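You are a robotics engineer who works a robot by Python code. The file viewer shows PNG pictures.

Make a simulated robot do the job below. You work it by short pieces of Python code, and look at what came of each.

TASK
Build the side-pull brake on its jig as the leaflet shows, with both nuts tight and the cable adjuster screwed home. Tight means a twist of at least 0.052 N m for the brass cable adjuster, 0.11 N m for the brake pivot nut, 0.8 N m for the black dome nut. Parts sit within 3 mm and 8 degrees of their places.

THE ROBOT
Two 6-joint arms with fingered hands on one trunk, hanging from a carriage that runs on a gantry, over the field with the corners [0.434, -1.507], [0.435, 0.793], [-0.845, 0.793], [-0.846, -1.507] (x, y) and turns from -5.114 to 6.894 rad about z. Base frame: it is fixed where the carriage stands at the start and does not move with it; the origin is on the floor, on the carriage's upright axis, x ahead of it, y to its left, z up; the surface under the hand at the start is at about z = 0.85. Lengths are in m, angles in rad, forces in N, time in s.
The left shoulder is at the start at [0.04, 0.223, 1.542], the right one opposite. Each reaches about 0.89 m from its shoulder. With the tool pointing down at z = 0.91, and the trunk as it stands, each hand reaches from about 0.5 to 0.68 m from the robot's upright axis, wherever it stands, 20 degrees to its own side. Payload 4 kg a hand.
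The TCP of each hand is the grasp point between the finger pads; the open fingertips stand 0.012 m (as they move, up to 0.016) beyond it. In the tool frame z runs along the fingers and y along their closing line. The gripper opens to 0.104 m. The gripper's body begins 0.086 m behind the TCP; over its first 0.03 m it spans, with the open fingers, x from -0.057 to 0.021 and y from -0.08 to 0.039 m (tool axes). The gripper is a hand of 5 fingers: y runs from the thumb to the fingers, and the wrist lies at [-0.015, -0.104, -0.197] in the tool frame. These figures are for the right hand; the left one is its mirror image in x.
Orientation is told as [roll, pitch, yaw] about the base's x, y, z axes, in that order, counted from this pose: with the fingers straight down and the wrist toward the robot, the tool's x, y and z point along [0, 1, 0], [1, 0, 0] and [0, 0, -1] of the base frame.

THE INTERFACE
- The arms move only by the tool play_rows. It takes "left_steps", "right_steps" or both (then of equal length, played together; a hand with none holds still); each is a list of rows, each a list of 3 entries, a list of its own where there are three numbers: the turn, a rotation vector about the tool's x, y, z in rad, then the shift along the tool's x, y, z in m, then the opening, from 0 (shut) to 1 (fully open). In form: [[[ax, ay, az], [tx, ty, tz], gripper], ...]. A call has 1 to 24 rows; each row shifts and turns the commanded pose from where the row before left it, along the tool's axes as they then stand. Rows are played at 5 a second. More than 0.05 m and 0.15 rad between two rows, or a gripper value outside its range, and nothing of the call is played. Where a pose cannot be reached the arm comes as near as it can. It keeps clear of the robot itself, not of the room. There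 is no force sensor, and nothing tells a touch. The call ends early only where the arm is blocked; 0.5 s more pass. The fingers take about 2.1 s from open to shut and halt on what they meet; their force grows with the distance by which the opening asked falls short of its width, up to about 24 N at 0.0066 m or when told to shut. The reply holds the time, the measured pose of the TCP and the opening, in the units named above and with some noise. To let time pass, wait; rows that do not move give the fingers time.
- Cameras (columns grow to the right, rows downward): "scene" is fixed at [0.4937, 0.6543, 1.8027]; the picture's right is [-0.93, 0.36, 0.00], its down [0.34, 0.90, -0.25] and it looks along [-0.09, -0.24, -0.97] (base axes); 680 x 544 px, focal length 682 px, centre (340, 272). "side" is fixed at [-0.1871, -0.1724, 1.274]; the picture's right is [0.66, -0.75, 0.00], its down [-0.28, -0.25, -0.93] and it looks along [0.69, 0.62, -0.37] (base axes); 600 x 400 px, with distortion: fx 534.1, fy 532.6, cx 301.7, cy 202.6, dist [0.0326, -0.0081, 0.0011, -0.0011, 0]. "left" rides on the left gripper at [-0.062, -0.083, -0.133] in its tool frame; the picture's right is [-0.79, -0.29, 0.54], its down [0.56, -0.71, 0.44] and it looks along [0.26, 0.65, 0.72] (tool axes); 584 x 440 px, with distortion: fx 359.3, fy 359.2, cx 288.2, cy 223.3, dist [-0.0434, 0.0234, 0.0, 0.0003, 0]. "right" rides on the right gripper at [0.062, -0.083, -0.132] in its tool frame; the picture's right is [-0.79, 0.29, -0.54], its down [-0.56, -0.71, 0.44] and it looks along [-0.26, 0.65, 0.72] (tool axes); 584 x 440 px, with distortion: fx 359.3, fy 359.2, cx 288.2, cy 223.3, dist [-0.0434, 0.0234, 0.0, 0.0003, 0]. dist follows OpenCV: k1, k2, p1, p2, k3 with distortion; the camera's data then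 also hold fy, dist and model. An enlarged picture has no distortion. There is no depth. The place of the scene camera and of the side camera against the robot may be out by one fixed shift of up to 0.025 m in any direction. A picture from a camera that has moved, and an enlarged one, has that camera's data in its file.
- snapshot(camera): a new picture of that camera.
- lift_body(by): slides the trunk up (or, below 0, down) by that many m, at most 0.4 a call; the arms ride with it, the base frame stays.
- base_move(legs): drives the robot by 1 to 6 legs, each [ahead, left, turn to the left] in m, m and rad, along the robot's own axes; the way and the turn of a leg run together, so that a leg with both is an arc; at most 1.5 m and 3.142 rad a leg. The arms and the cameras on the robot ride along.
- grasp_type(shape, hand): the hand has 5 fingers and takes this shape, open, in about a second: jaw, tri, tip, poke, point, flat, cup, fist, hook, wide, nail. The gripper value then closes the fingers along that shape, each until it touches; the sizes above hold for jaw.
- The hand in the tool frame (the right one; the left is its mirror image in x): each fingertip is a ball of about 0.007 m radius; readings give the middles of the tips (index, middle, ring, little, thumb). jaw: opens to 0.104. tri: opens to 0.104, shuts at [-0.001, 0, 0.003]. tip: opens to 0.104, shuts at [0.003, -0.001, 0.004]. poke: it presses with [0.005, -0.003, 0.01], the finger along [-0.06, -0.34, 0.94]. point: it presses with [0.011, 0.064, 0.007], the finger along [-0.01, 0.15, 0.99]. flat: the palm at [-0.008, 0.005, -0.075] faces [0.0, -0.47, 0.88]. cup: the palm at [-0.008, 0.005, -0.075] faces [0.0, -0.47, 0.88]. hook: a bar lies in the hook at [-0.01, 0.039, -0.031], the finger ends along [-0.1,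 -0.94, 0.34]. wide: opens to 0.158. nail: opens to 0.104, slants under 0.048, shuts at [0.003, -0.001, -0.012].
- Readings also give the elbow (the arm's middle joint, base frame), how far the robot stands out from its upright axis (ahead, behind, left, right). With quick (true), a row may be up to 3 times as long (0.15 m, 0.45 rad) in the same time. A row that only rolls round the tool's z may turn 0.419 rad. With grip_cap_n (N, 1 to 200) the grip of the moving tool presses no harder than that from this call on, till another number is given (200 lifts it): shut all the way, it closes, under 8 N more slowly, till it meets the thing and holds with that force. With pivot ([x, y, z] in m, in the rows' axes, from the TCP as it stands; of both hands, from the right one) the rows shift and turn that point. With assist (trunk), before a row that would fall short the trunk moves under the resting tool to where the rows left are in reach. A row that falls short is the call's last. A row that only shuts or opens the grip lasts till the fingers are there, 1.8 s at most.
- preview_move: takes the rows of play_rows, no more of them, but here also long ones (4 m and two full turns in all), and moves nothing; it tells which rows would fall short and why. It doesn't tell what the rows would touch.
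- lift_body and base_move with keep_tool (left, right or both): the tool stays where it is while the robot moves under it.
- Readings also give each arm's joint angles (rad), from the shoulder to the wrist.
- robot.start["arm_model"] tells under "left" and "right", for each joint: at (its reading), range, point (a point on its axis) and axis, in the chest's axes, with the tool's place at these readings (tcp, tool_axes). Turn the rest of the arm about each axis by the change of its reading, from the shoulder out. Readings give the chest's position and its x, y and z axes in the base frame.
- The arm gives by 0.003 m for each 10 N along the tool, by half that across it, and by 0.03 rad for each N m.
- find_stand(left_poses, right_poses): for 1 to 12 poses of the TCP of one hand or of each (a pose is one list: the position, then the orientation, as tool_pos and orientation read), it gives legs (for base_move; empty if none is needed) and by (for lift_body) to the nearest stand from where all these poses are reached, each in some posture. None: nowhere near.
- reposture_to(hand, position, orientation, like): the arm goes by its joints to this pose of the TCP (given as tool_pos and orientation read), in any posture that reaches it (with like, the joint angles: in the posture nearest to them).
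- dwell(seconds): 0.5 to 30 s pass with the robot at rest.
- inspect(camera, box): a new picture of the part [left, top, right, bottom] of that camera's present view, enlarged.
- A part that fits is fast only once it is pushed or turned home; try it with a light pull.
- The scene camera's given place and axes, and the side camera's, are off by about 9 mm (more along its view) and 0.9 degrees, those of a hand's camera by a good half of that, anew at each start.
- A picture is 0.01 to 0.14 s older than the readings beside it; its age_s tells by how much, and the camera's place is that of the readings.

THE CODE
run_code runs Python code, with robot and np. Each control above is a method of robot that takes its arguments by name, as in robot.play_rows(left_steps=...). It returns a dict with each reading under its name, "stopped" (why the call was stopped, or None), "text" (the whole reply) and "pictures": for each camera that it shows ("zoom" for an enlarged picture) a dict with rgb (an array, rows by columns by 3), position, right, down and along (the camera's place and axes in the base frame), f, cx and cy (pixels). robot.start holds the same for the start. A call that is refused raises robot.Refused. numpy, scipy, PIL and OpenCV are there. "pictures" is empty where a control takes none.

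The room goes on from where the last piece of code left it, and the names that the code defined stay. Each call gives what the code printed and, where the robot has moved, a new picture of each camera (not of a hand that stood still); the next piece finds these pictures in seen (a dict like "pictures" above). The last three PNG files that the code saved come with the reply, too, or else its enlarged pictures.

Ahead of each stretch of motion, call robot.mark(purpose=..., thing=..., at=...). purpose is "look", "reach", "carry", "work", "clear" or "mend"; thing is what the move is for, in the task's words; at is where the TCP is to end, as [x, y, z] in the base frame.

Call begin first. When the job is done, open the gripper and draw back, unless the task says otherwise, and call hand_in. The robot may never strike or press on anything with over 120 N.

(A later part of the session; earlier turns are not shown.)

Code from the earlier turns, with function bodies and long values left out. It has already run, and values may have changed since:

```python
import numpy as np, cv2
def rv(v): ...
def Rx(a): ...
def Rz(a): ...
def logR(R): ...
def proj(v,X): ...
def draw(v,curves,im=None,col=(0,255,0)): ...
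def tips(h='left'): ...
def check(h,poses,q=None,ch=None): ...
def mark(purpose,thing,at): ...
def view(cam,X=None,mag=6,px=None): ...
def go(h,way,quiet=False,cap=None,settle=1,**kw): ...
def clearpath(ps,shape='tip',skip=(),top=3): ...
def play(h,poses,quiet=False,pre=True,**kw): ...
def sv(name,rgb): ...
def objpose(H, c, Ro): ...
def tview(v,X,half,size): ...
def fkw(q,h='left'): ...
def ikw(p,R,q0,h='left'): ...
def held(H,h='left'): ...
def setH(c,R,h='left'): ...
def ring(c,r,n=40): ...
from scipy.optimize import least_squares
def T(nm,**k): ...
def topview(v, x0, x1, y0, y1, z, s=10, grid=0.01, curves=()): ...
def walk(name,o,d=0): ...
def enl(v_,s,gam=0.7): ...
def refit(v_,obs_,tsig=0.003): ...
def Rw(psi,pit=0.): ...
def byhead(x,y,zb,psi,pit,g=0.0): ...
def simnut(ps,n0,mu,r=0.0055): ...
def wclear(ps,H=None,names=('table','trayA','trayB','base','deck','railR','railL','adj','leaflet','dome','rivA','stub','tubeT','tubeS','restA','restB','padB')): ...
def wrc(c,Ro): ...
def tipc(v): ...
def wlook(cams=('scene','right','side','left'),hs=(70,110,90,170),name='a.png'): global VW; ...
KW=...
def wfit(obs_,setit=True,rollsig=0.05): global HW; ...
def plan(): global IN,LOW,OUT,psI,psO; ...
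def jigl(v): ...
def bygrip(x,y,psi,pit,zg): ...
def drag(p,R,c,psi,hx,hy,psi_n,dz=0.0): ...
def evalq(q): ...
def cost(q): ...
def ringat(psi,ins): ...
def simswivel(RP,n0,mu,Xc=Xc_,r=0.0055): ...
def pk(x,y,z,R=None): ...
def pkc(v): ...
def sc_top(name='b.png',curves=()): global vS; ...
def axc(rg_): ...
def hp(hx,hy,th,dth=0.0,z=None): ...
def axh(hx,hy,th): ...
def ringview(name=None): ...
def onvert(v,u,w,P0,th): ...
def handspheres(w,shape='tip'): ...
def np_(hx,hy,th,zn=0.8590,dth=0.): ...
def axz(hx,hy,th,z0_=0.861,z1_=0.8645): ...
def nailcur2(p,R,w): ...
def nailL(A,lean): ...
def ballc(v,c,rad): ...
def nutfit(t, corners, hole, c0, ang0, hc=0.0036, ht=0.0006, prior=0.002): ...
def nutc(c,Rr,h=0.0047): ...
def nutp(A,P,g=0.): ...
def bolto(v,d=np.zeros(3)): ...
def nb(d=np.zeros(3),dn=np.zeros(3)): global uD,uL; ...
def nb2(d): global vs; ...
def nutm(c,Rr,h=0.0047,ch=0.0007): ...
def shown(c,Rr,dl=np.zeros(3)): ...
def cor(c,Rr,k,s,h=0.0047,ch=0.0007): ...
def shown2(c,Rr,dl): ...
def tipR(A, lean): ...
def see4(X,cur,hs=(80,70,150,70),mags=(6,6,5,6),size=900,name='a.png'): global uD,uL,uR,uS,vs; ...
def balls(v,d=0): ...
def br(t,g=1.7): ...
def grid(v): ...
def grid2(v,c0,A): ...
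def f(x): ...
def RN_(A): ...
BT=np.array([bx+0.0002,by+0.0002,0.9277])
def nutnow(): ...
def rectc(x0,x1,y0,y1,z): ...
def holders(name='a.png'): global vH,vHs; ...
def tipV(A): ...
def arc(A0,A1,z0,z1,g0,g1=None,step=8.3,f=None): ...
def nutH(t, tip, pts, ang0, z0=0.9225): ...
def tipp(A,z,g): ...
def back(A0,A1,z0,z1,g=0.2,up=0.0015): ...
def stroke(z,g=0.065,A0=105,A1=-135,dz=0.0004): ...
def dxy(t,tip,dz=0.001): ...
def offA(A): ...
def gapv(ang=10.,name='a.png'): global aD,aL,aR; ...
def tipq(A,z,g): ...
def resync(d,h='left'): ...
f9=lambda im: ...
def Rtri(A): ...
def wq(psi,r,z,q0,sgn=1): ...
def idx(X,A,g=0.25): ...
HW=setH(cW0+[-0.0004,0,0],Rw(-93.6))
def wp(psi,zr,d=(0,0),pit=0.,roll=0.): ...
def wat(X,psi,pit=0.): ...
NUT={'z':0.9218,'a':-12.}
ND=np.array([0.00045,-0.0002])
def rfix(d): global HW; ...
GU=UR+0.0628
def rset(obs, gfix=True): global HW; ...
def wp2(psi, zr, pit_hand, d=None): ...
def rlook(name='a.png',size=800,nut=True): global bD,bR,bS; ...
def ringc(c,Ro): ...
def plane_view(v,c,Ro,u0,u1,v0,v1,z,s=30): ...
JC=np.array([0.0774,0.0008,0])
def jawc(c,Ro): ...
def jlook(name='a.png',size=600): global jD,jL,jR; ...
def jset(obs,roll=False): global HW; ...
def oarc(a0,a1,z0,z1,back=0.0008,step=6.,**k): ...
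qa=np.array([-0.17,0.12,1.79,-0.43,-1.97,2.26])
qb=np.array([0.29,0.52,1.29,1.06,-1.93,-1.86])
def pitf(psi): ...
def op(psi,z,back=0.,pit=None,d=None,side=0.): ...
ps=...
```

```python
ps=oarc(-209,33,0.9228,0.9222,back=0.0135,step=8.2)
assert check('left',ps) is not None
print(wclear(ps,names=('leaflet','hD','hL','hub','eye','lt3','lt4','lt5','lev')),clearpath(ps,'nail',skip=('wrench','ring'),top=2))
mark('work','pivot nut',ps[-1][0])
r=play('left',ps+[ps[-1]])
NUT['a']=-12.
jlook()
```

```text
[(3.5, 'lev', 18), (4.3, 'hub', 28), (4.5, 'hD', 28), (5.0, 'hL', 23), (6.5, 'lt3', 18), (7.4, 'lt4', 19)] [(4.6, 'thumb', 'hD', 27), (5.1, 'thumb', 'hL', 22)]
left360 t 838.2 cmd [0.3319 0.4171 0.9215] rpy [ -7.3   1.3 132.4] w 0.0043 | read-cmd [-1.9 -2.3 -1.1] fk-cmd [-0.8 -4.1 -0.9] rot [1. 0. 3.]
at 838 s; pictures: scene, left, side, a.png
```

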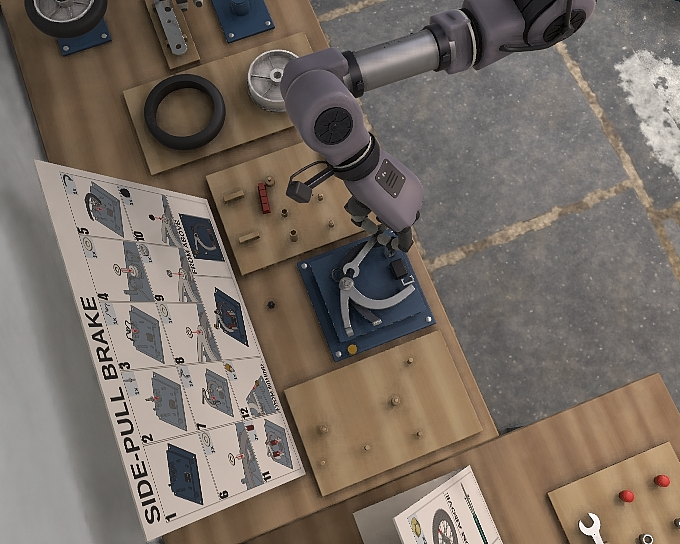

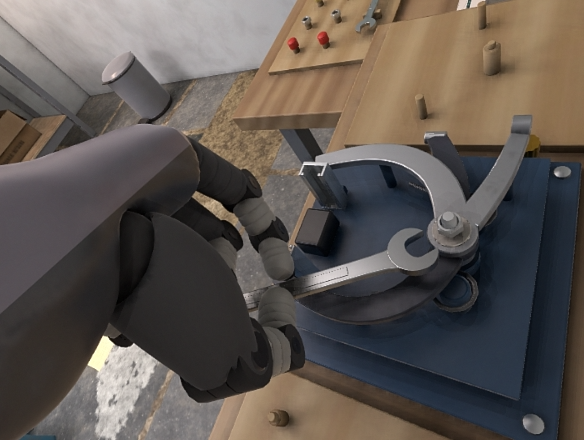

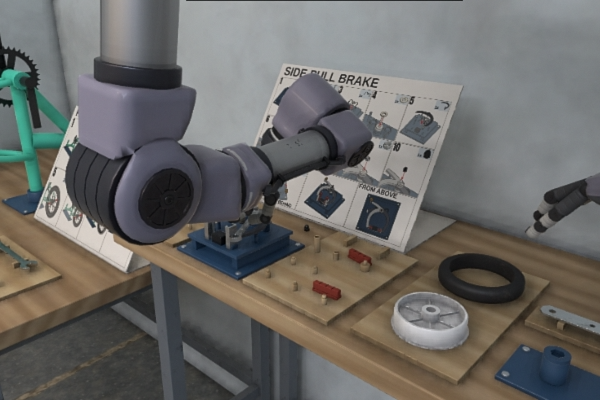

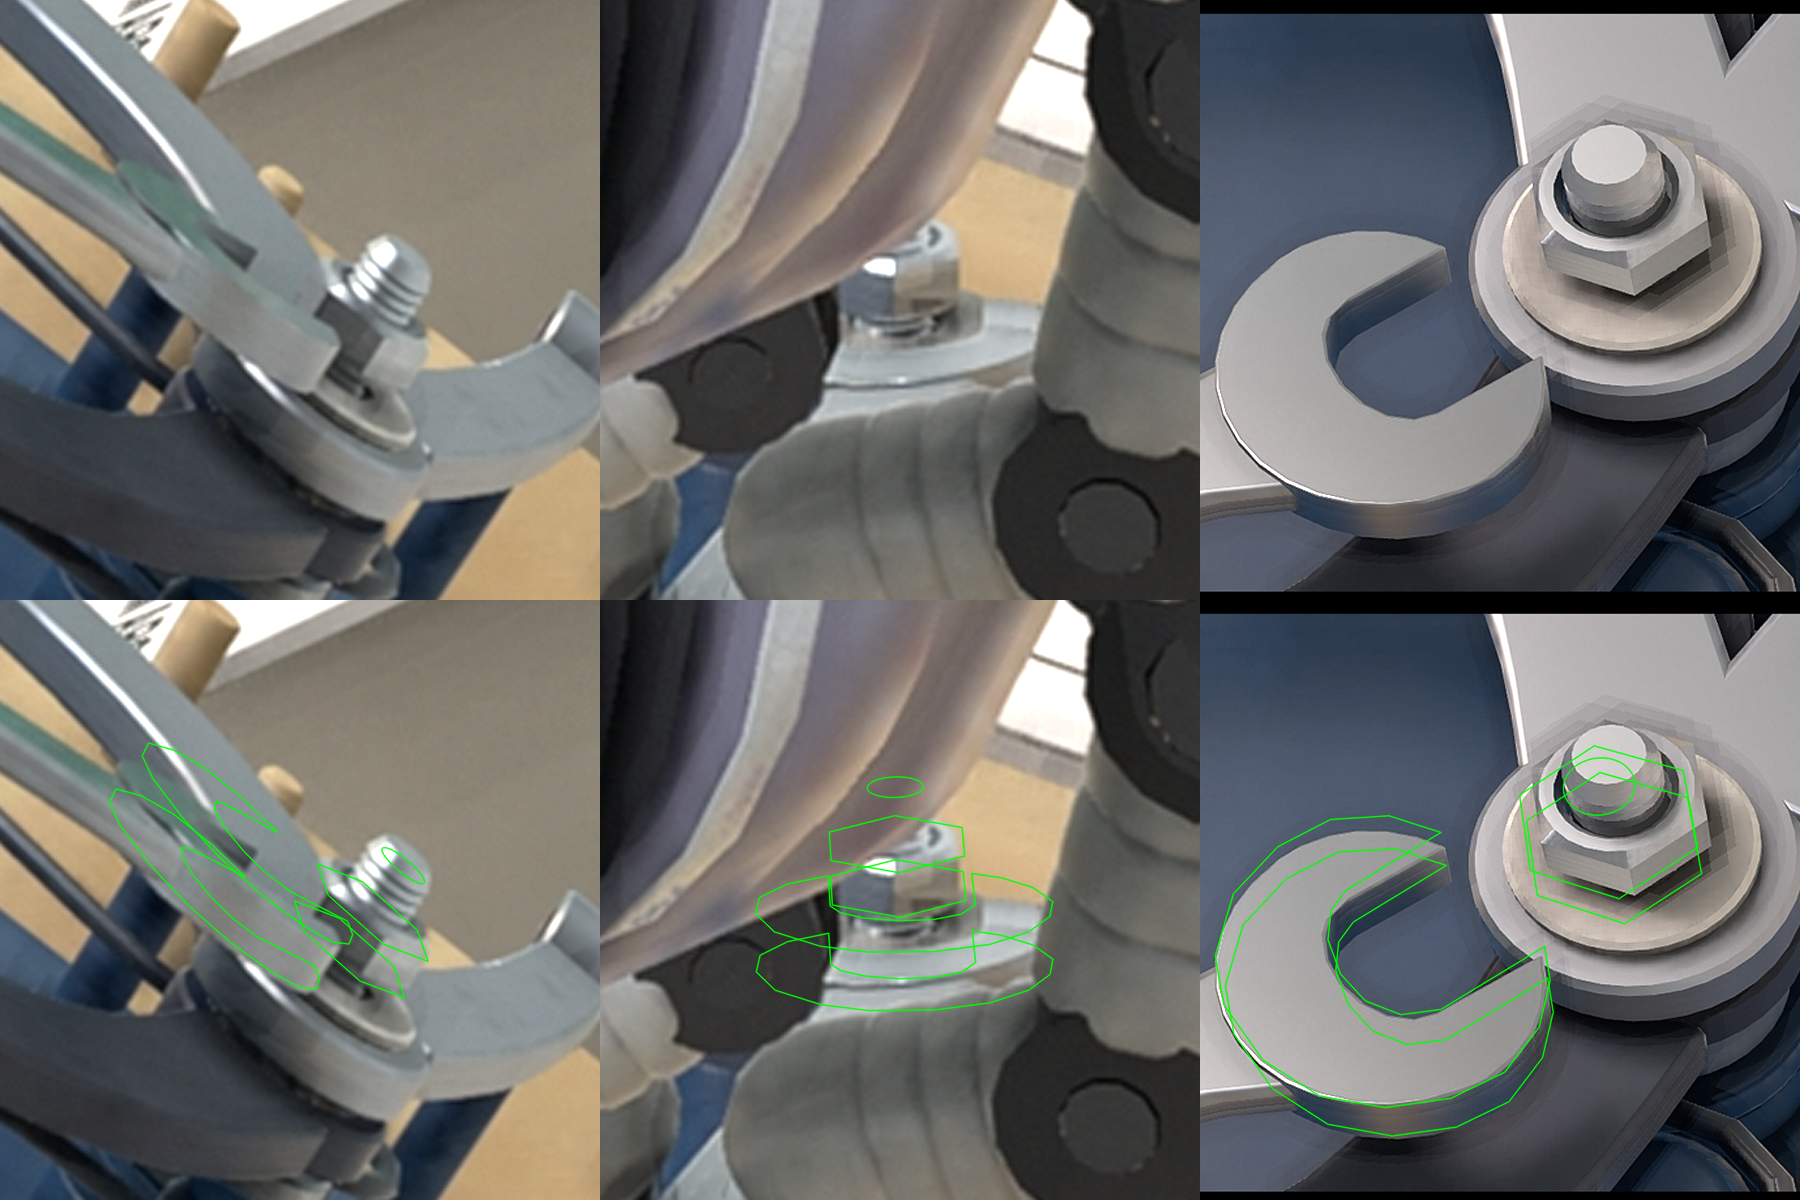

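```python
from scipy.ndimage import gaussian_filter, map_coordinates
def projN(v,P): return np.array([proj(v,x) for x in P])
def dens(C,n=4):
    out=[]
    for a,b in zip(C[:-1],C[1:]): out+= [a+(b-a)*t for t in (np.arange(n)+0.5)/n]
    return np.array(out),np.repeat(np.diff(C,axis=0),n,axis=0)
th_=np.radians(np.linspace(52,338,25))
JO=np.r_[[[0.0806,0.0072]],np.c_[0.0744+0.011*np.cos(th_),-0.0001+0.011*np.sin(th_)][1:-1],np.array([[83.4,-3.1],[76,-5.1],[73.6,-4.6],[71.9,-2.9],[71.1,-0.5],[71.2,2.2],[72.1,4.2],[73.5,5.3],[80.6,7.2]])*1e-3]
def jfit(t,pts=None,show=True):
    # in-hand pose of the wrench from the jaw's outline in the hand camera
    global HW
    c0,R0_=held(HW); G=c0+R0_@[GU,0,0]
    def pose(x):
        Ro=R0_@rv(np.array([x[3],x[0],x[1]])); return G+Ro@[x[2]-GU,0,0],Ro
    P,Tn=dens(np.c_[JO,np.full(len(JO),0.00225)],2)
    g=t['rgb'].astype(float).mean(2); g=gaussian_filter(g,1.5)
    x=np.zeros(4)
    pri=lambda x:np.r_[x[1]*150,x[3]*3,x[2]*300]
    if pts:
        x=least_squares(lambda x:np.r_[np.concatenate([np.array(proj(t,pose(x)[0]+pose(x)[1]@KW[k]))-[u,w] for k,(u,w) in pts.items()]),pri(x)*3],x,x_scale=[.02,.02,.001,.02]).x
    for rad in (9,6,4,3):
        c,Ro=pose(x); A=projN(t,c+P@Ro.T); B=projN(t,c+(P+Tn*0.05)@Ro.T); n=B-A; n=np.c_[n[:,1],-n[:,0]]; n/=np.linalg.norm(n,axis=1)[:,None]
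        ss=np.arange(-rad,rad+0.01,0.5); Q=A[:,None]+ss[None,:,None]*n[:,None]
        val=lambda Q:map_coordinates(g,[Q[...,1],Q[...,0]],order=1)
        gr=np.abs(val(Q+n[:,None])-val(Q-n[:,None])); k=gr.argmax(1); tg=Q[np.arange(len(Q)),k]; wt=np.clip(gr.max(1)/10,0,1)
        f=lambda x:np.r_[((projN(t,pose(x)[0]+P@pose(x)[1].T)-tg)*n).sum(1)*wt,pri(x)*6]
        x=least_squares(f,x,x_scale=[.02,.02,.001,.02],loss='soft_l1').x
    c,Ro=pose(x); HW=setH(c,Ro)
    print('rms',np.sqrt((f(x)[:-3]**2).mean()).round(2),'dpitch,dyaw,droll',np.degrees(x[[0,1,3]]).round(1),'slide',round(x[2]*1e3,2),'JC',(c+Ro@JC).round(4),'pitch',np.degrees(-np.arcsin(Ro[2,0])).round(1),'roll',np.degrees(np.arcsin(Ro[2,1])).round(1))
HWs=HW
jfit(jL,{'tp':(245,247),'tm':(341,356)})
d=dxy(jL,(409,155),dz=0.0)-ND; print('nut appears shifted by',d*1e3)
c,Ro=held(HW); sv('a.png',np.hstack([draw(br(jR,1.4),jawc(c-np.r_[d,0],Ro)),draw(br(jD,1.4),jawc(c-np.r_[d,0],Ro)),draw(br(jL,1.4),jawc(c,Ro))]))
```

```text
rms 1.25 dpitch,dyaw,droll [ 1.4  0.1 -5.7] slide -0.31 JC [0.386  0.4521 0.9207] pitch 5.9 roll -5.7
nut appears shifted by [0.1969 2.3149]
at 838 s; pictures: a.png
```

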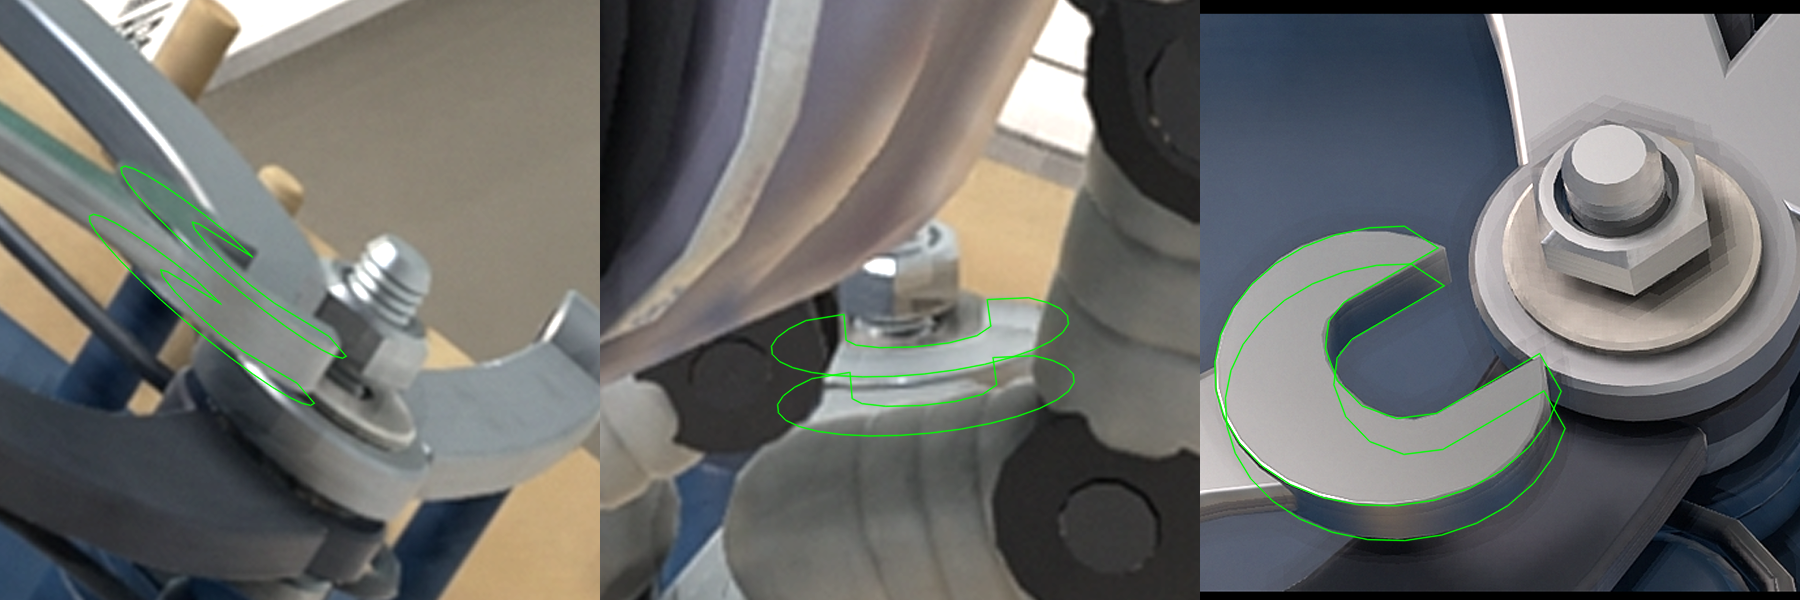

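```python
JO=np.array([[80.6,7.2],[78.6,9.2],[76.5,10.4],[74.4,10.9],[72.4,10.8],[70.5,10.2],[68.4,9.2],[66.6,7.7],[65.1,5.8],[64,3.7],[63.4,0],[63.7,-2.4],[64.5,-4.7],[65.6,-6.6],[67,-8.2],[68.7,-9.5],[70.5,-10.4],[72.4,-10.9],[74.4,-11.1],[76.3,-10.9],[78,-10.4],[79.6,-9.5],[81,-8.2],[82.6,-5.7],[83.4,-3.1],[79.7,-4.1],[76,-5.1],[73.6,-4.6],[71.9,-2.9],[71.1,-0.5],[71.2,2.2],[72.1,4.2],[73.5,5.3],[77,6.25],[80.6,7.2]])*1e-3
ROLL=-2.
def pitf(psi): return float(np.interp(psi,[-212,-120,-20,34],[9,7,7,5.5]))
def op(psi,z,back=0.,pit=None,d=None,side=0.):
    d=ND if d is None else d; pit=pitf(psi) if pit is None else pit
    Ro=Rw(psi,pit)@Rx(np.radians(ROLL)); f=np.radians(psi+15); e=np.array([np.cos(f),np.sin(f),0]); n=np.array([-e[1],e[0],0])
    X=np.array([BT[0]+d[0],BT[1]+d[1],z])-back*e+side*n
    p,R=objpose(HW,X-Ro@JC,Ro); return (p,R,0.0)
ps=oarc(33,-212,0.9215,0.9212)
print(check('left',ps) is not None, clearpath(ps,'nail',skip=('wrench','ring'),top=3),wclear(ps,names=('leaflet','hD','hL','eye')))
d1=ND+[0.0002,0.0018]
r=go('left',[op(33,0.9216,back=0.009,d=d1)],v=0.003,w=0.03,settle=1)
jlook()
```

```text
IK fails at 41 [0.4505 0.4277 0.9256] [ 0.33  0.5   1.24  1.05 -2.01 -1.98]
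False [(7.2, 'thumb', 'hD', 4), (7.9, 'thumb', 'eye', 25), (8.0, 'thumb', 'hL', 10)] [(5.9, 'hD', 1), (7.4, 'hL', 8), (8.7, 'eye', 22), (46.5, 'leaflet', 35)]
left361 t 839.4 cmd [0.3353 0.4228 0.922 ] rpy [ -8.2  -2.2 132. ] w 0.0043 | read-cmd [-1.1 -0.8 -0.3] fk-cmd [ 0.1 -2.4  0.1] rot [-0. -0.  4.]
at 839 s; pictures: scene, left, side, a.png
```

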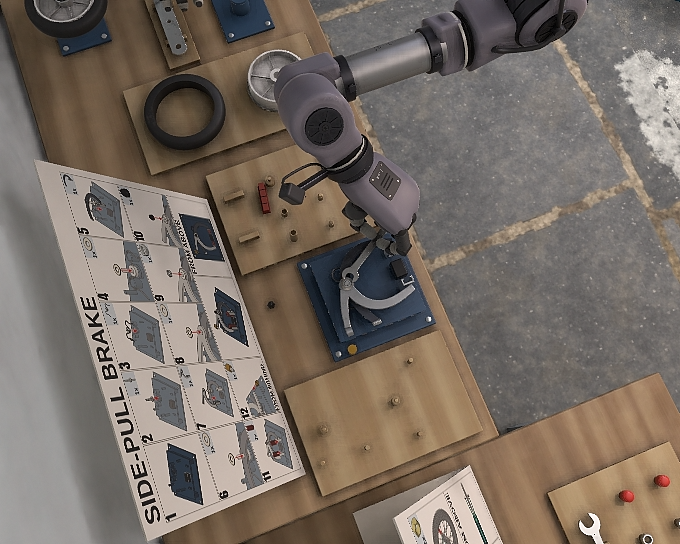

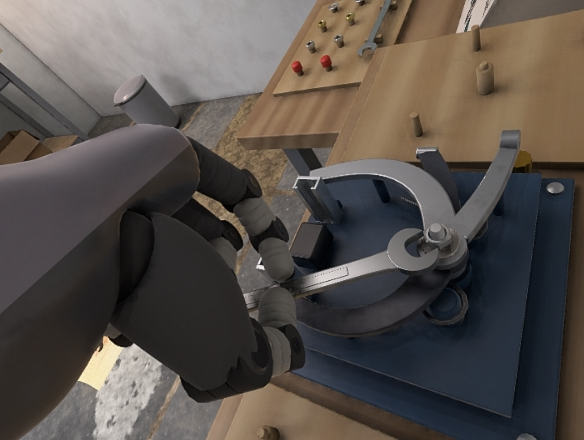

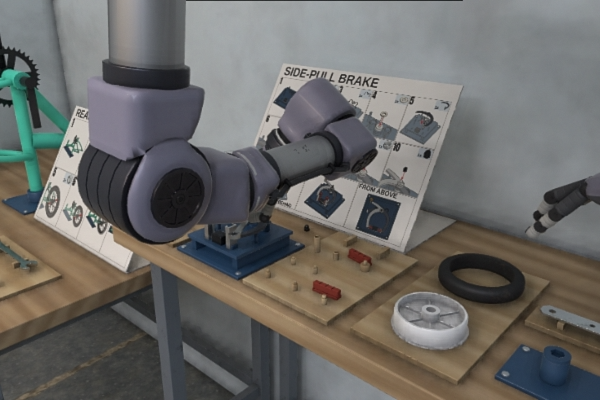

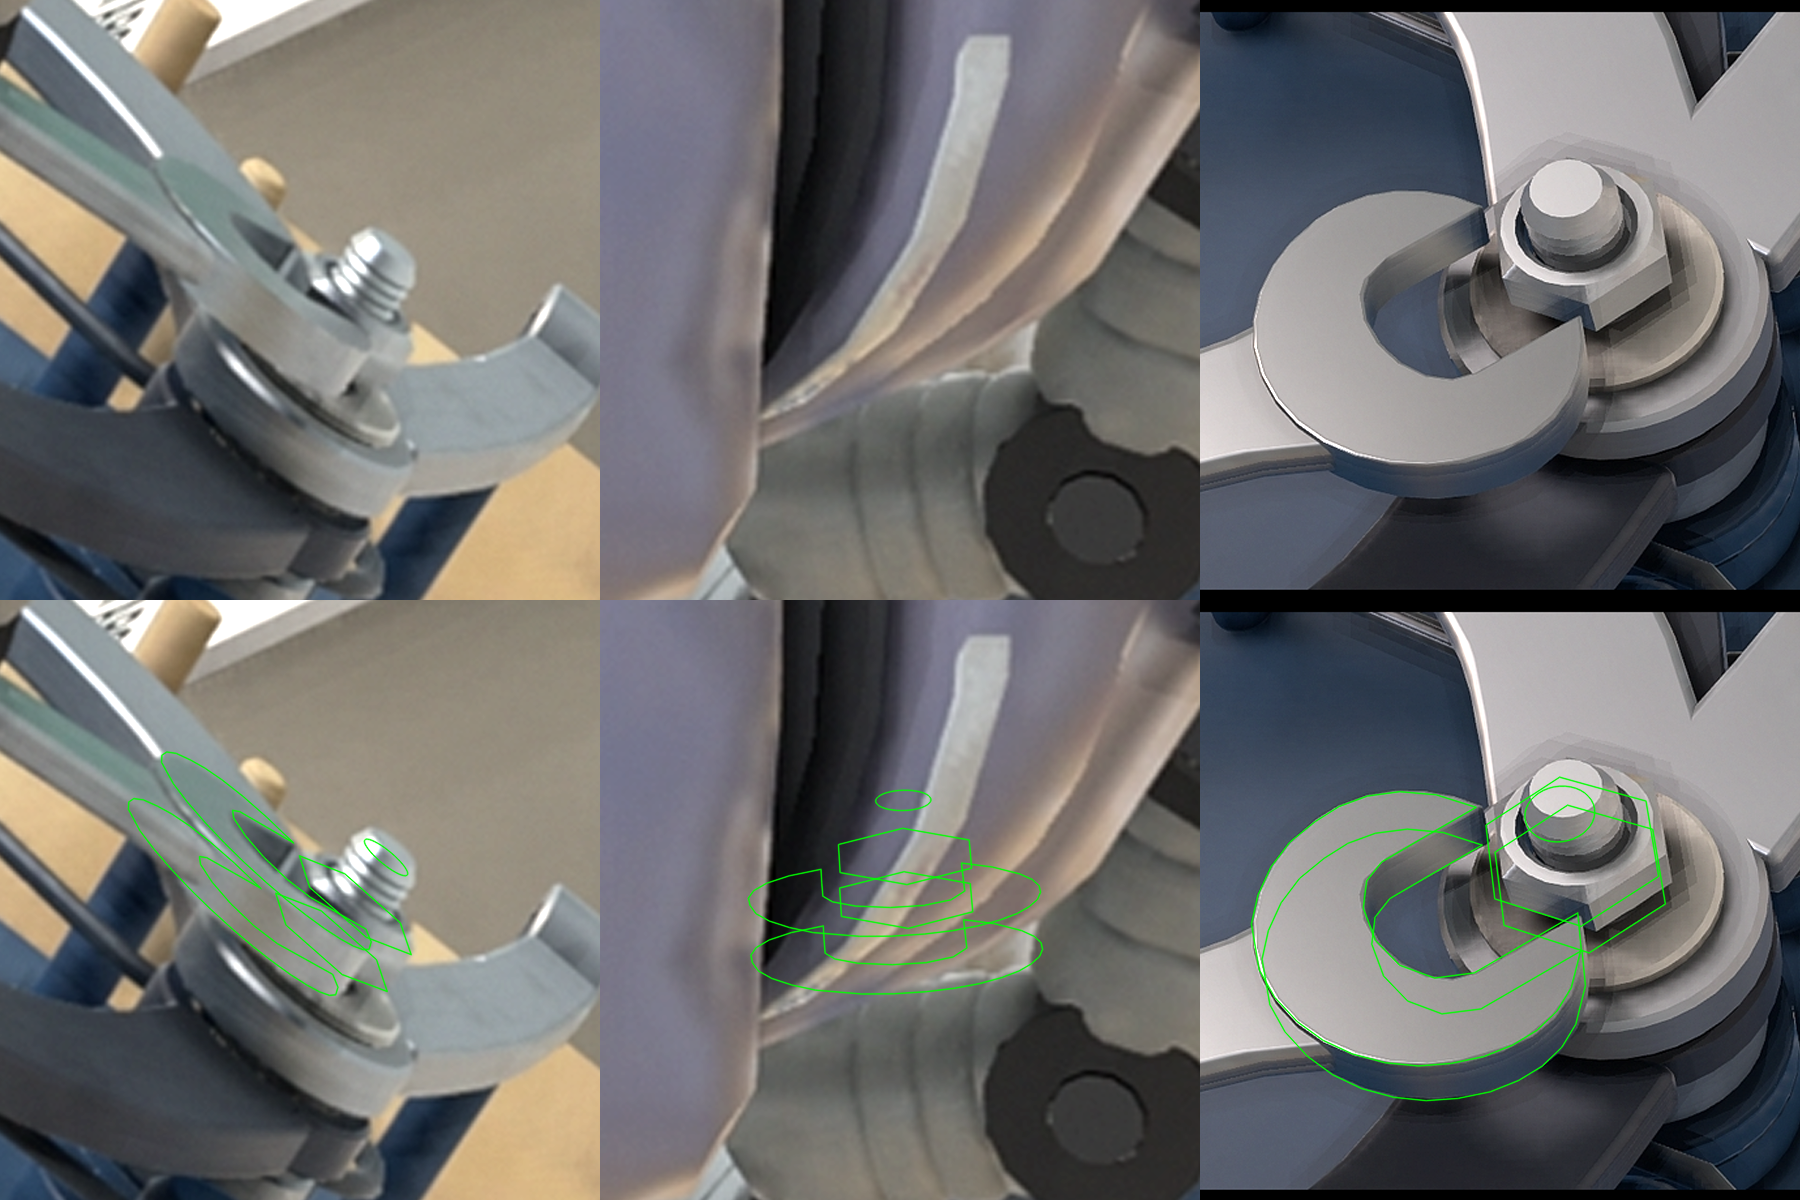

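```python
def pitf(psi): return float(np.interp(psi,[-212,-120,-20,34],[11.5,7,7,5.5]))
def df(psi): return ND+np.array([np.interp(psi,[-30,33],[0.0004,0.0002]),np.interp(psi,[-30,33],[0.0012,0.0018])])
def op(psi,z,back=0.,pit=None,d=None,side=0.):
    d=df(psi) if d is None else d; pit=pitf(psi) if pit is None else pit
    Ro=Rw(psi,pit)@Rx(np.radians(ROLL)); f=np.radians(psi+15); e=np.array([np.cos(f),np.sin(f),0]); n=np.array([-e[1],e[0],0])
    X=np.array([BT[0]+d[0],BT[1]+d[1],z])-back*e+side*n
    p,R=objpose(HW,X-Ro@JC,Ro); return (p,R,0.0)
def wout(a,z): return [op(a+1,z,back=0.0012),op(a+2.5,z,back=0.003),op(a+3,z+0.0002,back=0.007),op(a+3,z+0.0004,back=0.011),op(a+3,z+0.0006,back=0.0135)]
pin=[op(33,0.9214,back=b) for b in (0.0075,0.005,0.0028,0.0012,0.0008)]
r=play('left',pin+[pin[-1]])
jlook()
ps=oarc(33,-212,0.9214,0.9214,step=7)+wout(-212,0.9214)
print(check('left',ps) is not None)
```

```text
left362 t 840.8 cmd [0.3407 0.4288 0.9218] rpy [ -8.2  -2.2 132. ] w 0.0043 | read-cmd [-0.3 -1.3 -1.7] fk-cmd [-0.5 -3.8 -1.1] rot [-1. -1.  4.] 
True
at 841 s; pictures: scene, left, side, a.png
```

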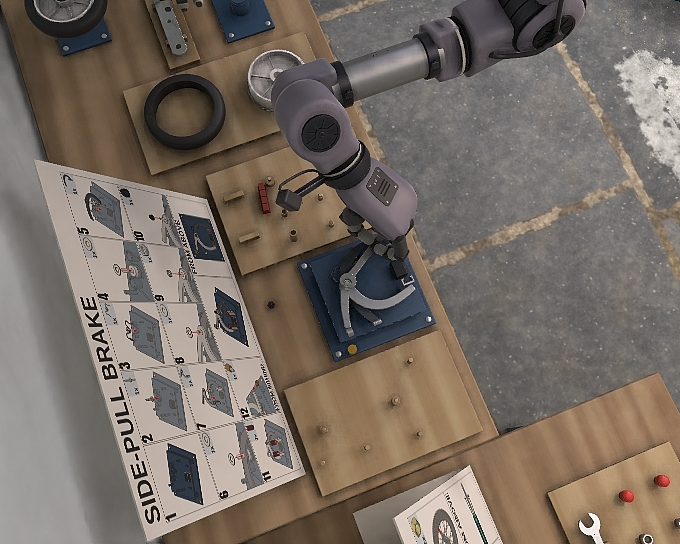

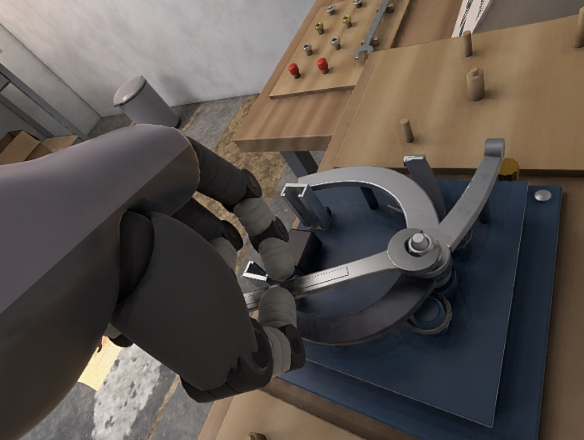

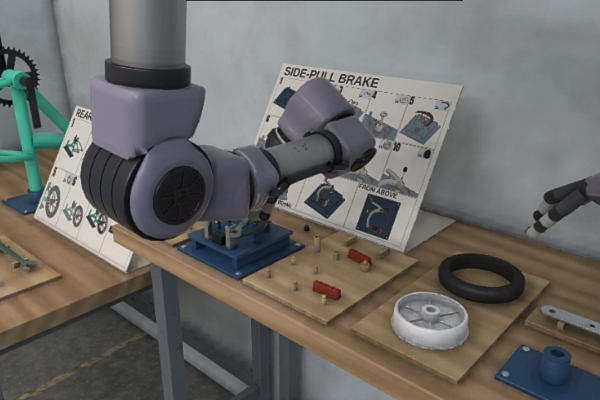

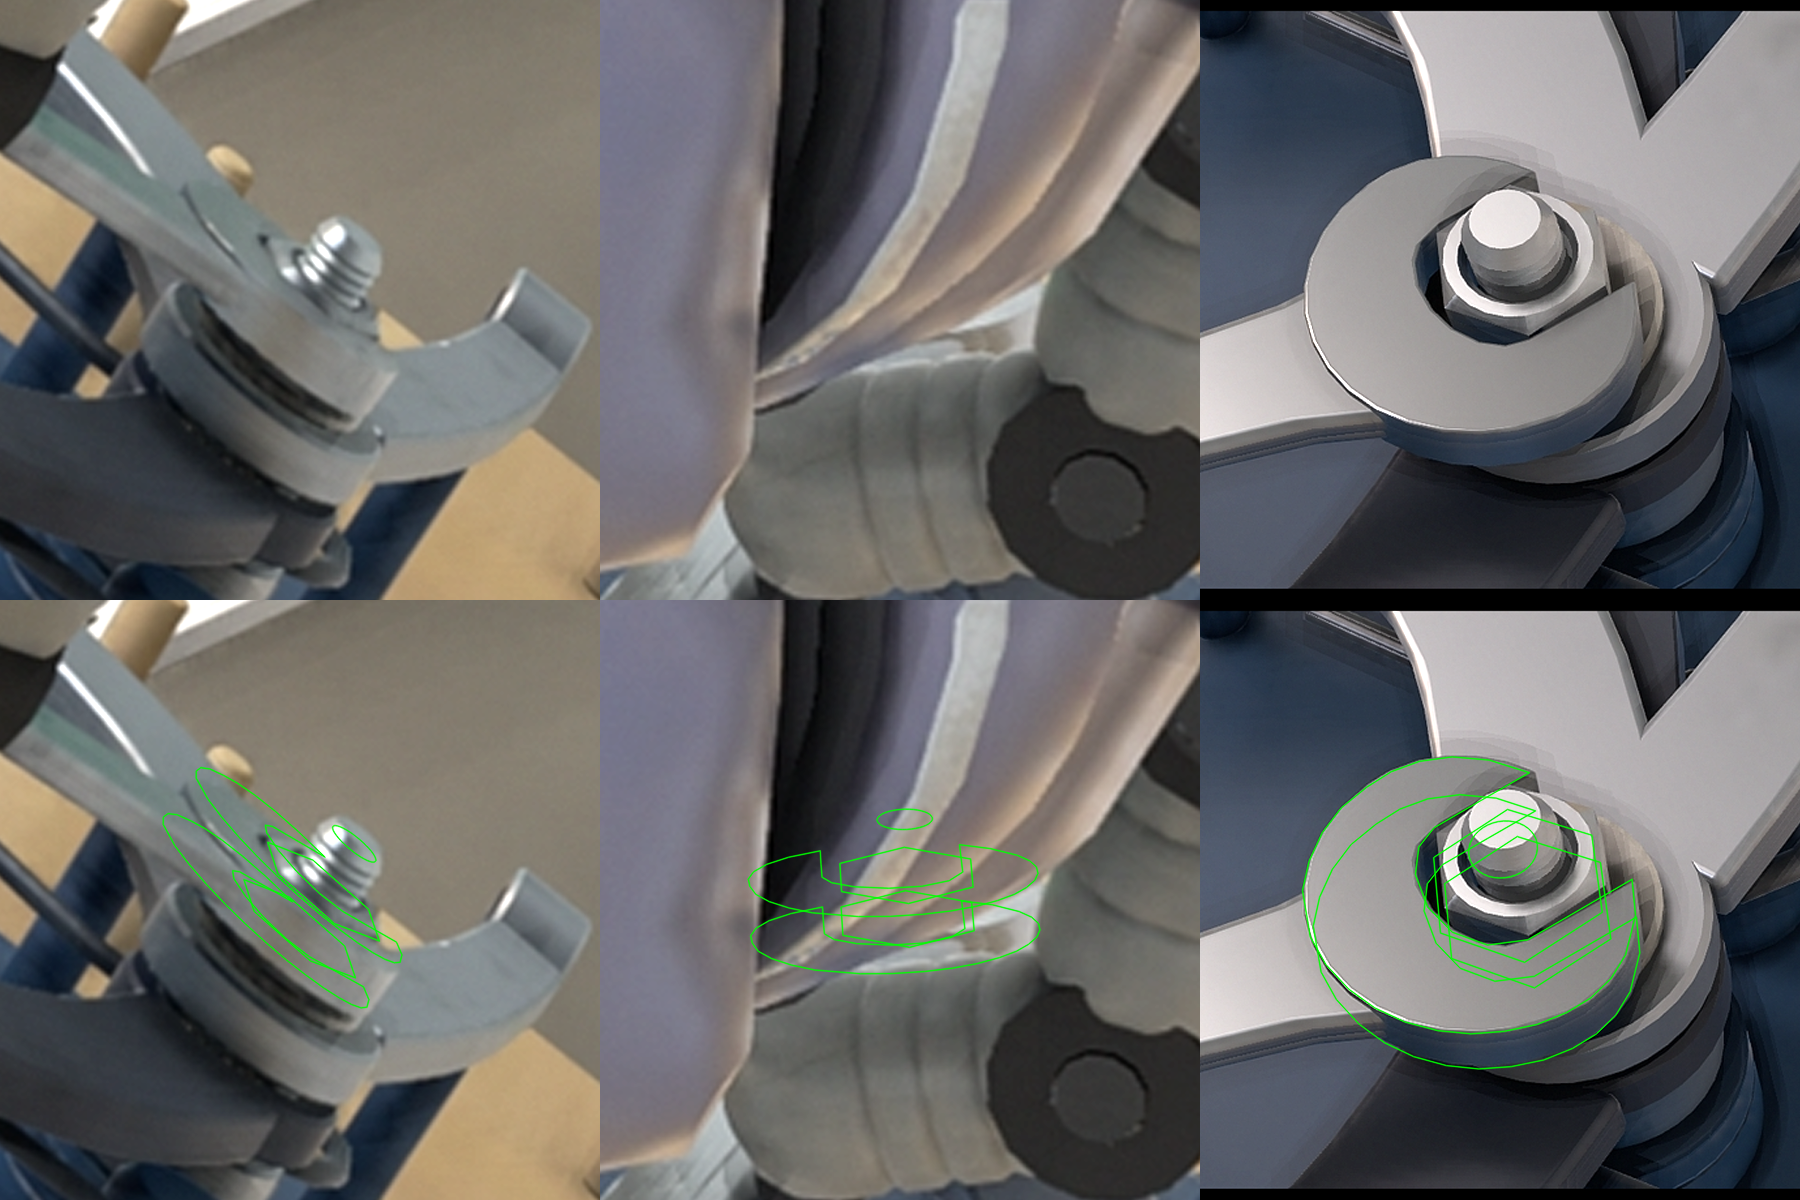

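```python
r=play('left',ps+[ps[-1]])
NUT['z']-=0.00067
jlook(); jfit(jL)
def gap2(name='b.png'):
    X=np.array([BT[0],BT[1],0.921]); Nc=np.array([BT[0]+ND[0],BT[1]+ND[1],NUT['z']])
    ts=[tview(view(cm,X,6),X,h_,700) for cm,h_ in (('right',45),('side',42))]
    cur=nutm(Nc,Rz(np.radians(NUT['a'])),ch=0.00055)[:2]+[ring(np.array([Nc[0],Nc[1],0.9171]),0.003)]
    sv(name,np.vstack([np.hstack([draw(br(t,1.4),[]) for t in ts]),np.hstack([draw(br(t,1.4),cur) for t in ts])]))
gap2()
```

```text
left364 t 850.3 cmd [0.4647 0.4289 0.929 ] rpy [  -2.2   -3.  -110.5] w 0.0 | read-cmd [ 0.3 -1.1  1.1] fk-cmd [ 0.3 -3.1  1. ] rot [ 1. -5. -1.] 
rms 0.92 dpitch,dyaw,droll [-0.6  0.  -3.1] slide 0.1 JC [0.4087 0.4604 0.9225] pitch 10.8 roll -5.0
at 850 s; pictures: scene, left, side, a.png, b.png
```

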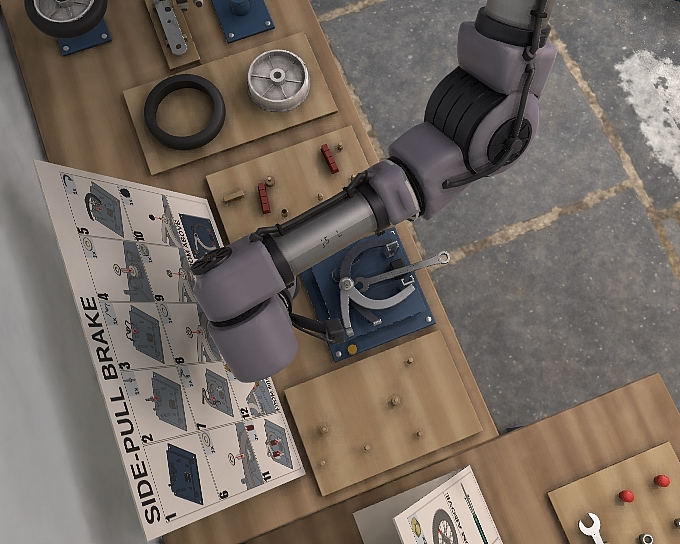

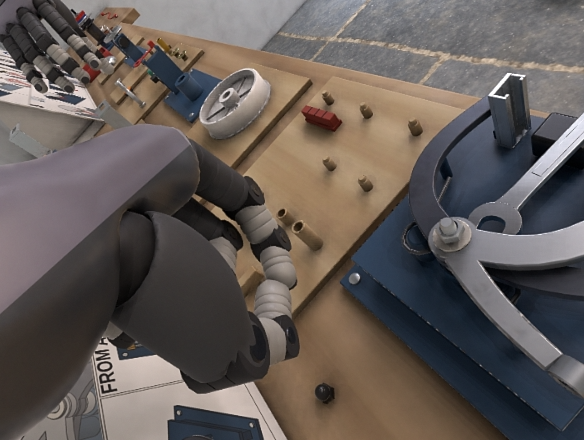

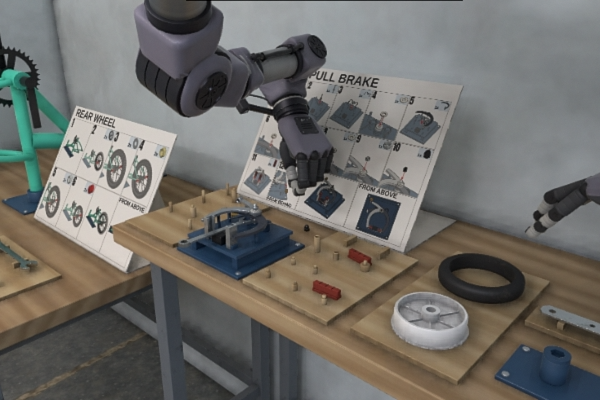

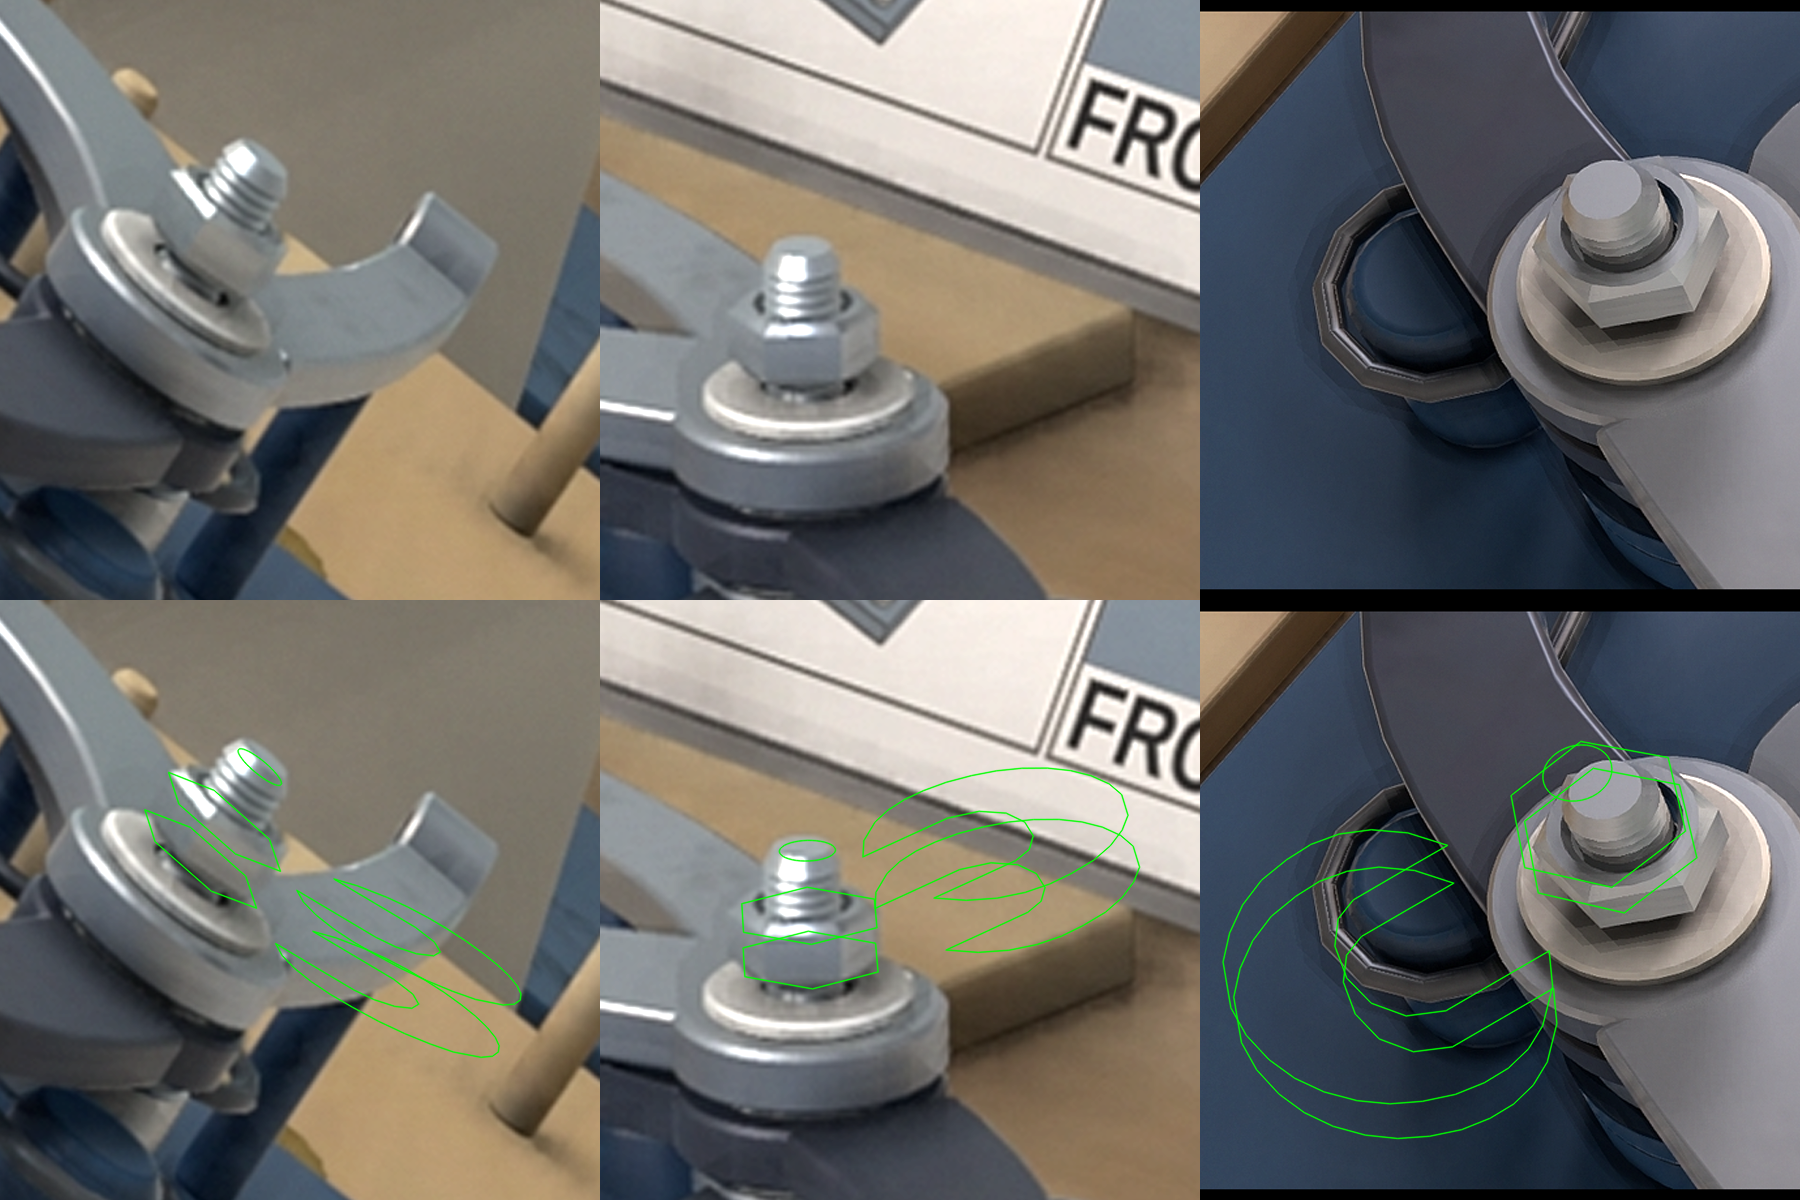

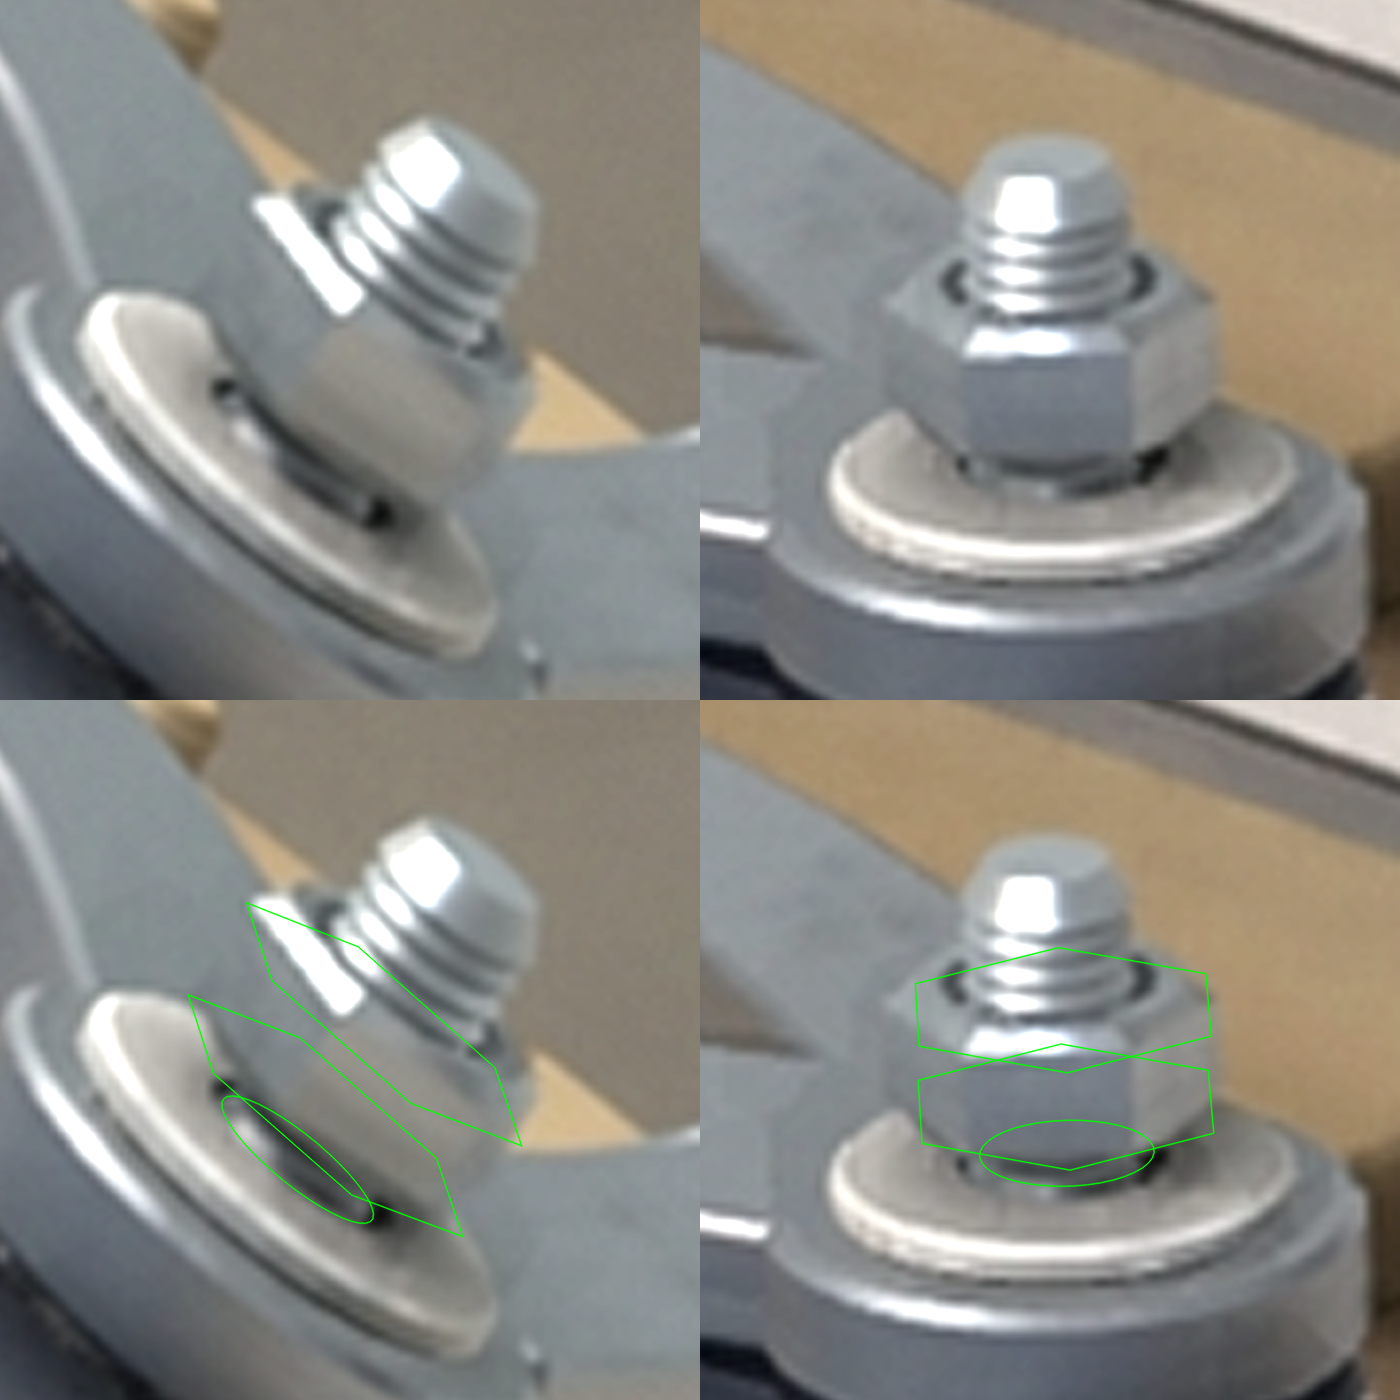

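```python
X=np.array([0.32,0.46,0.90])
vA=view('scene',X,4); vB=view('side',X,4); vC=view('right',X,3.5)
sv('a.png',topview(vA,0.235,0.41,0.41,0.51,0.9015,8))
sv('b.png',np.hstack([draw(br(tview(vB,X,230,900),1.4),[]),draw(br(tview(vC,X,240,900),1.4),[])]))
```

```text
at 850 s; pictures: a.png, b.png
```

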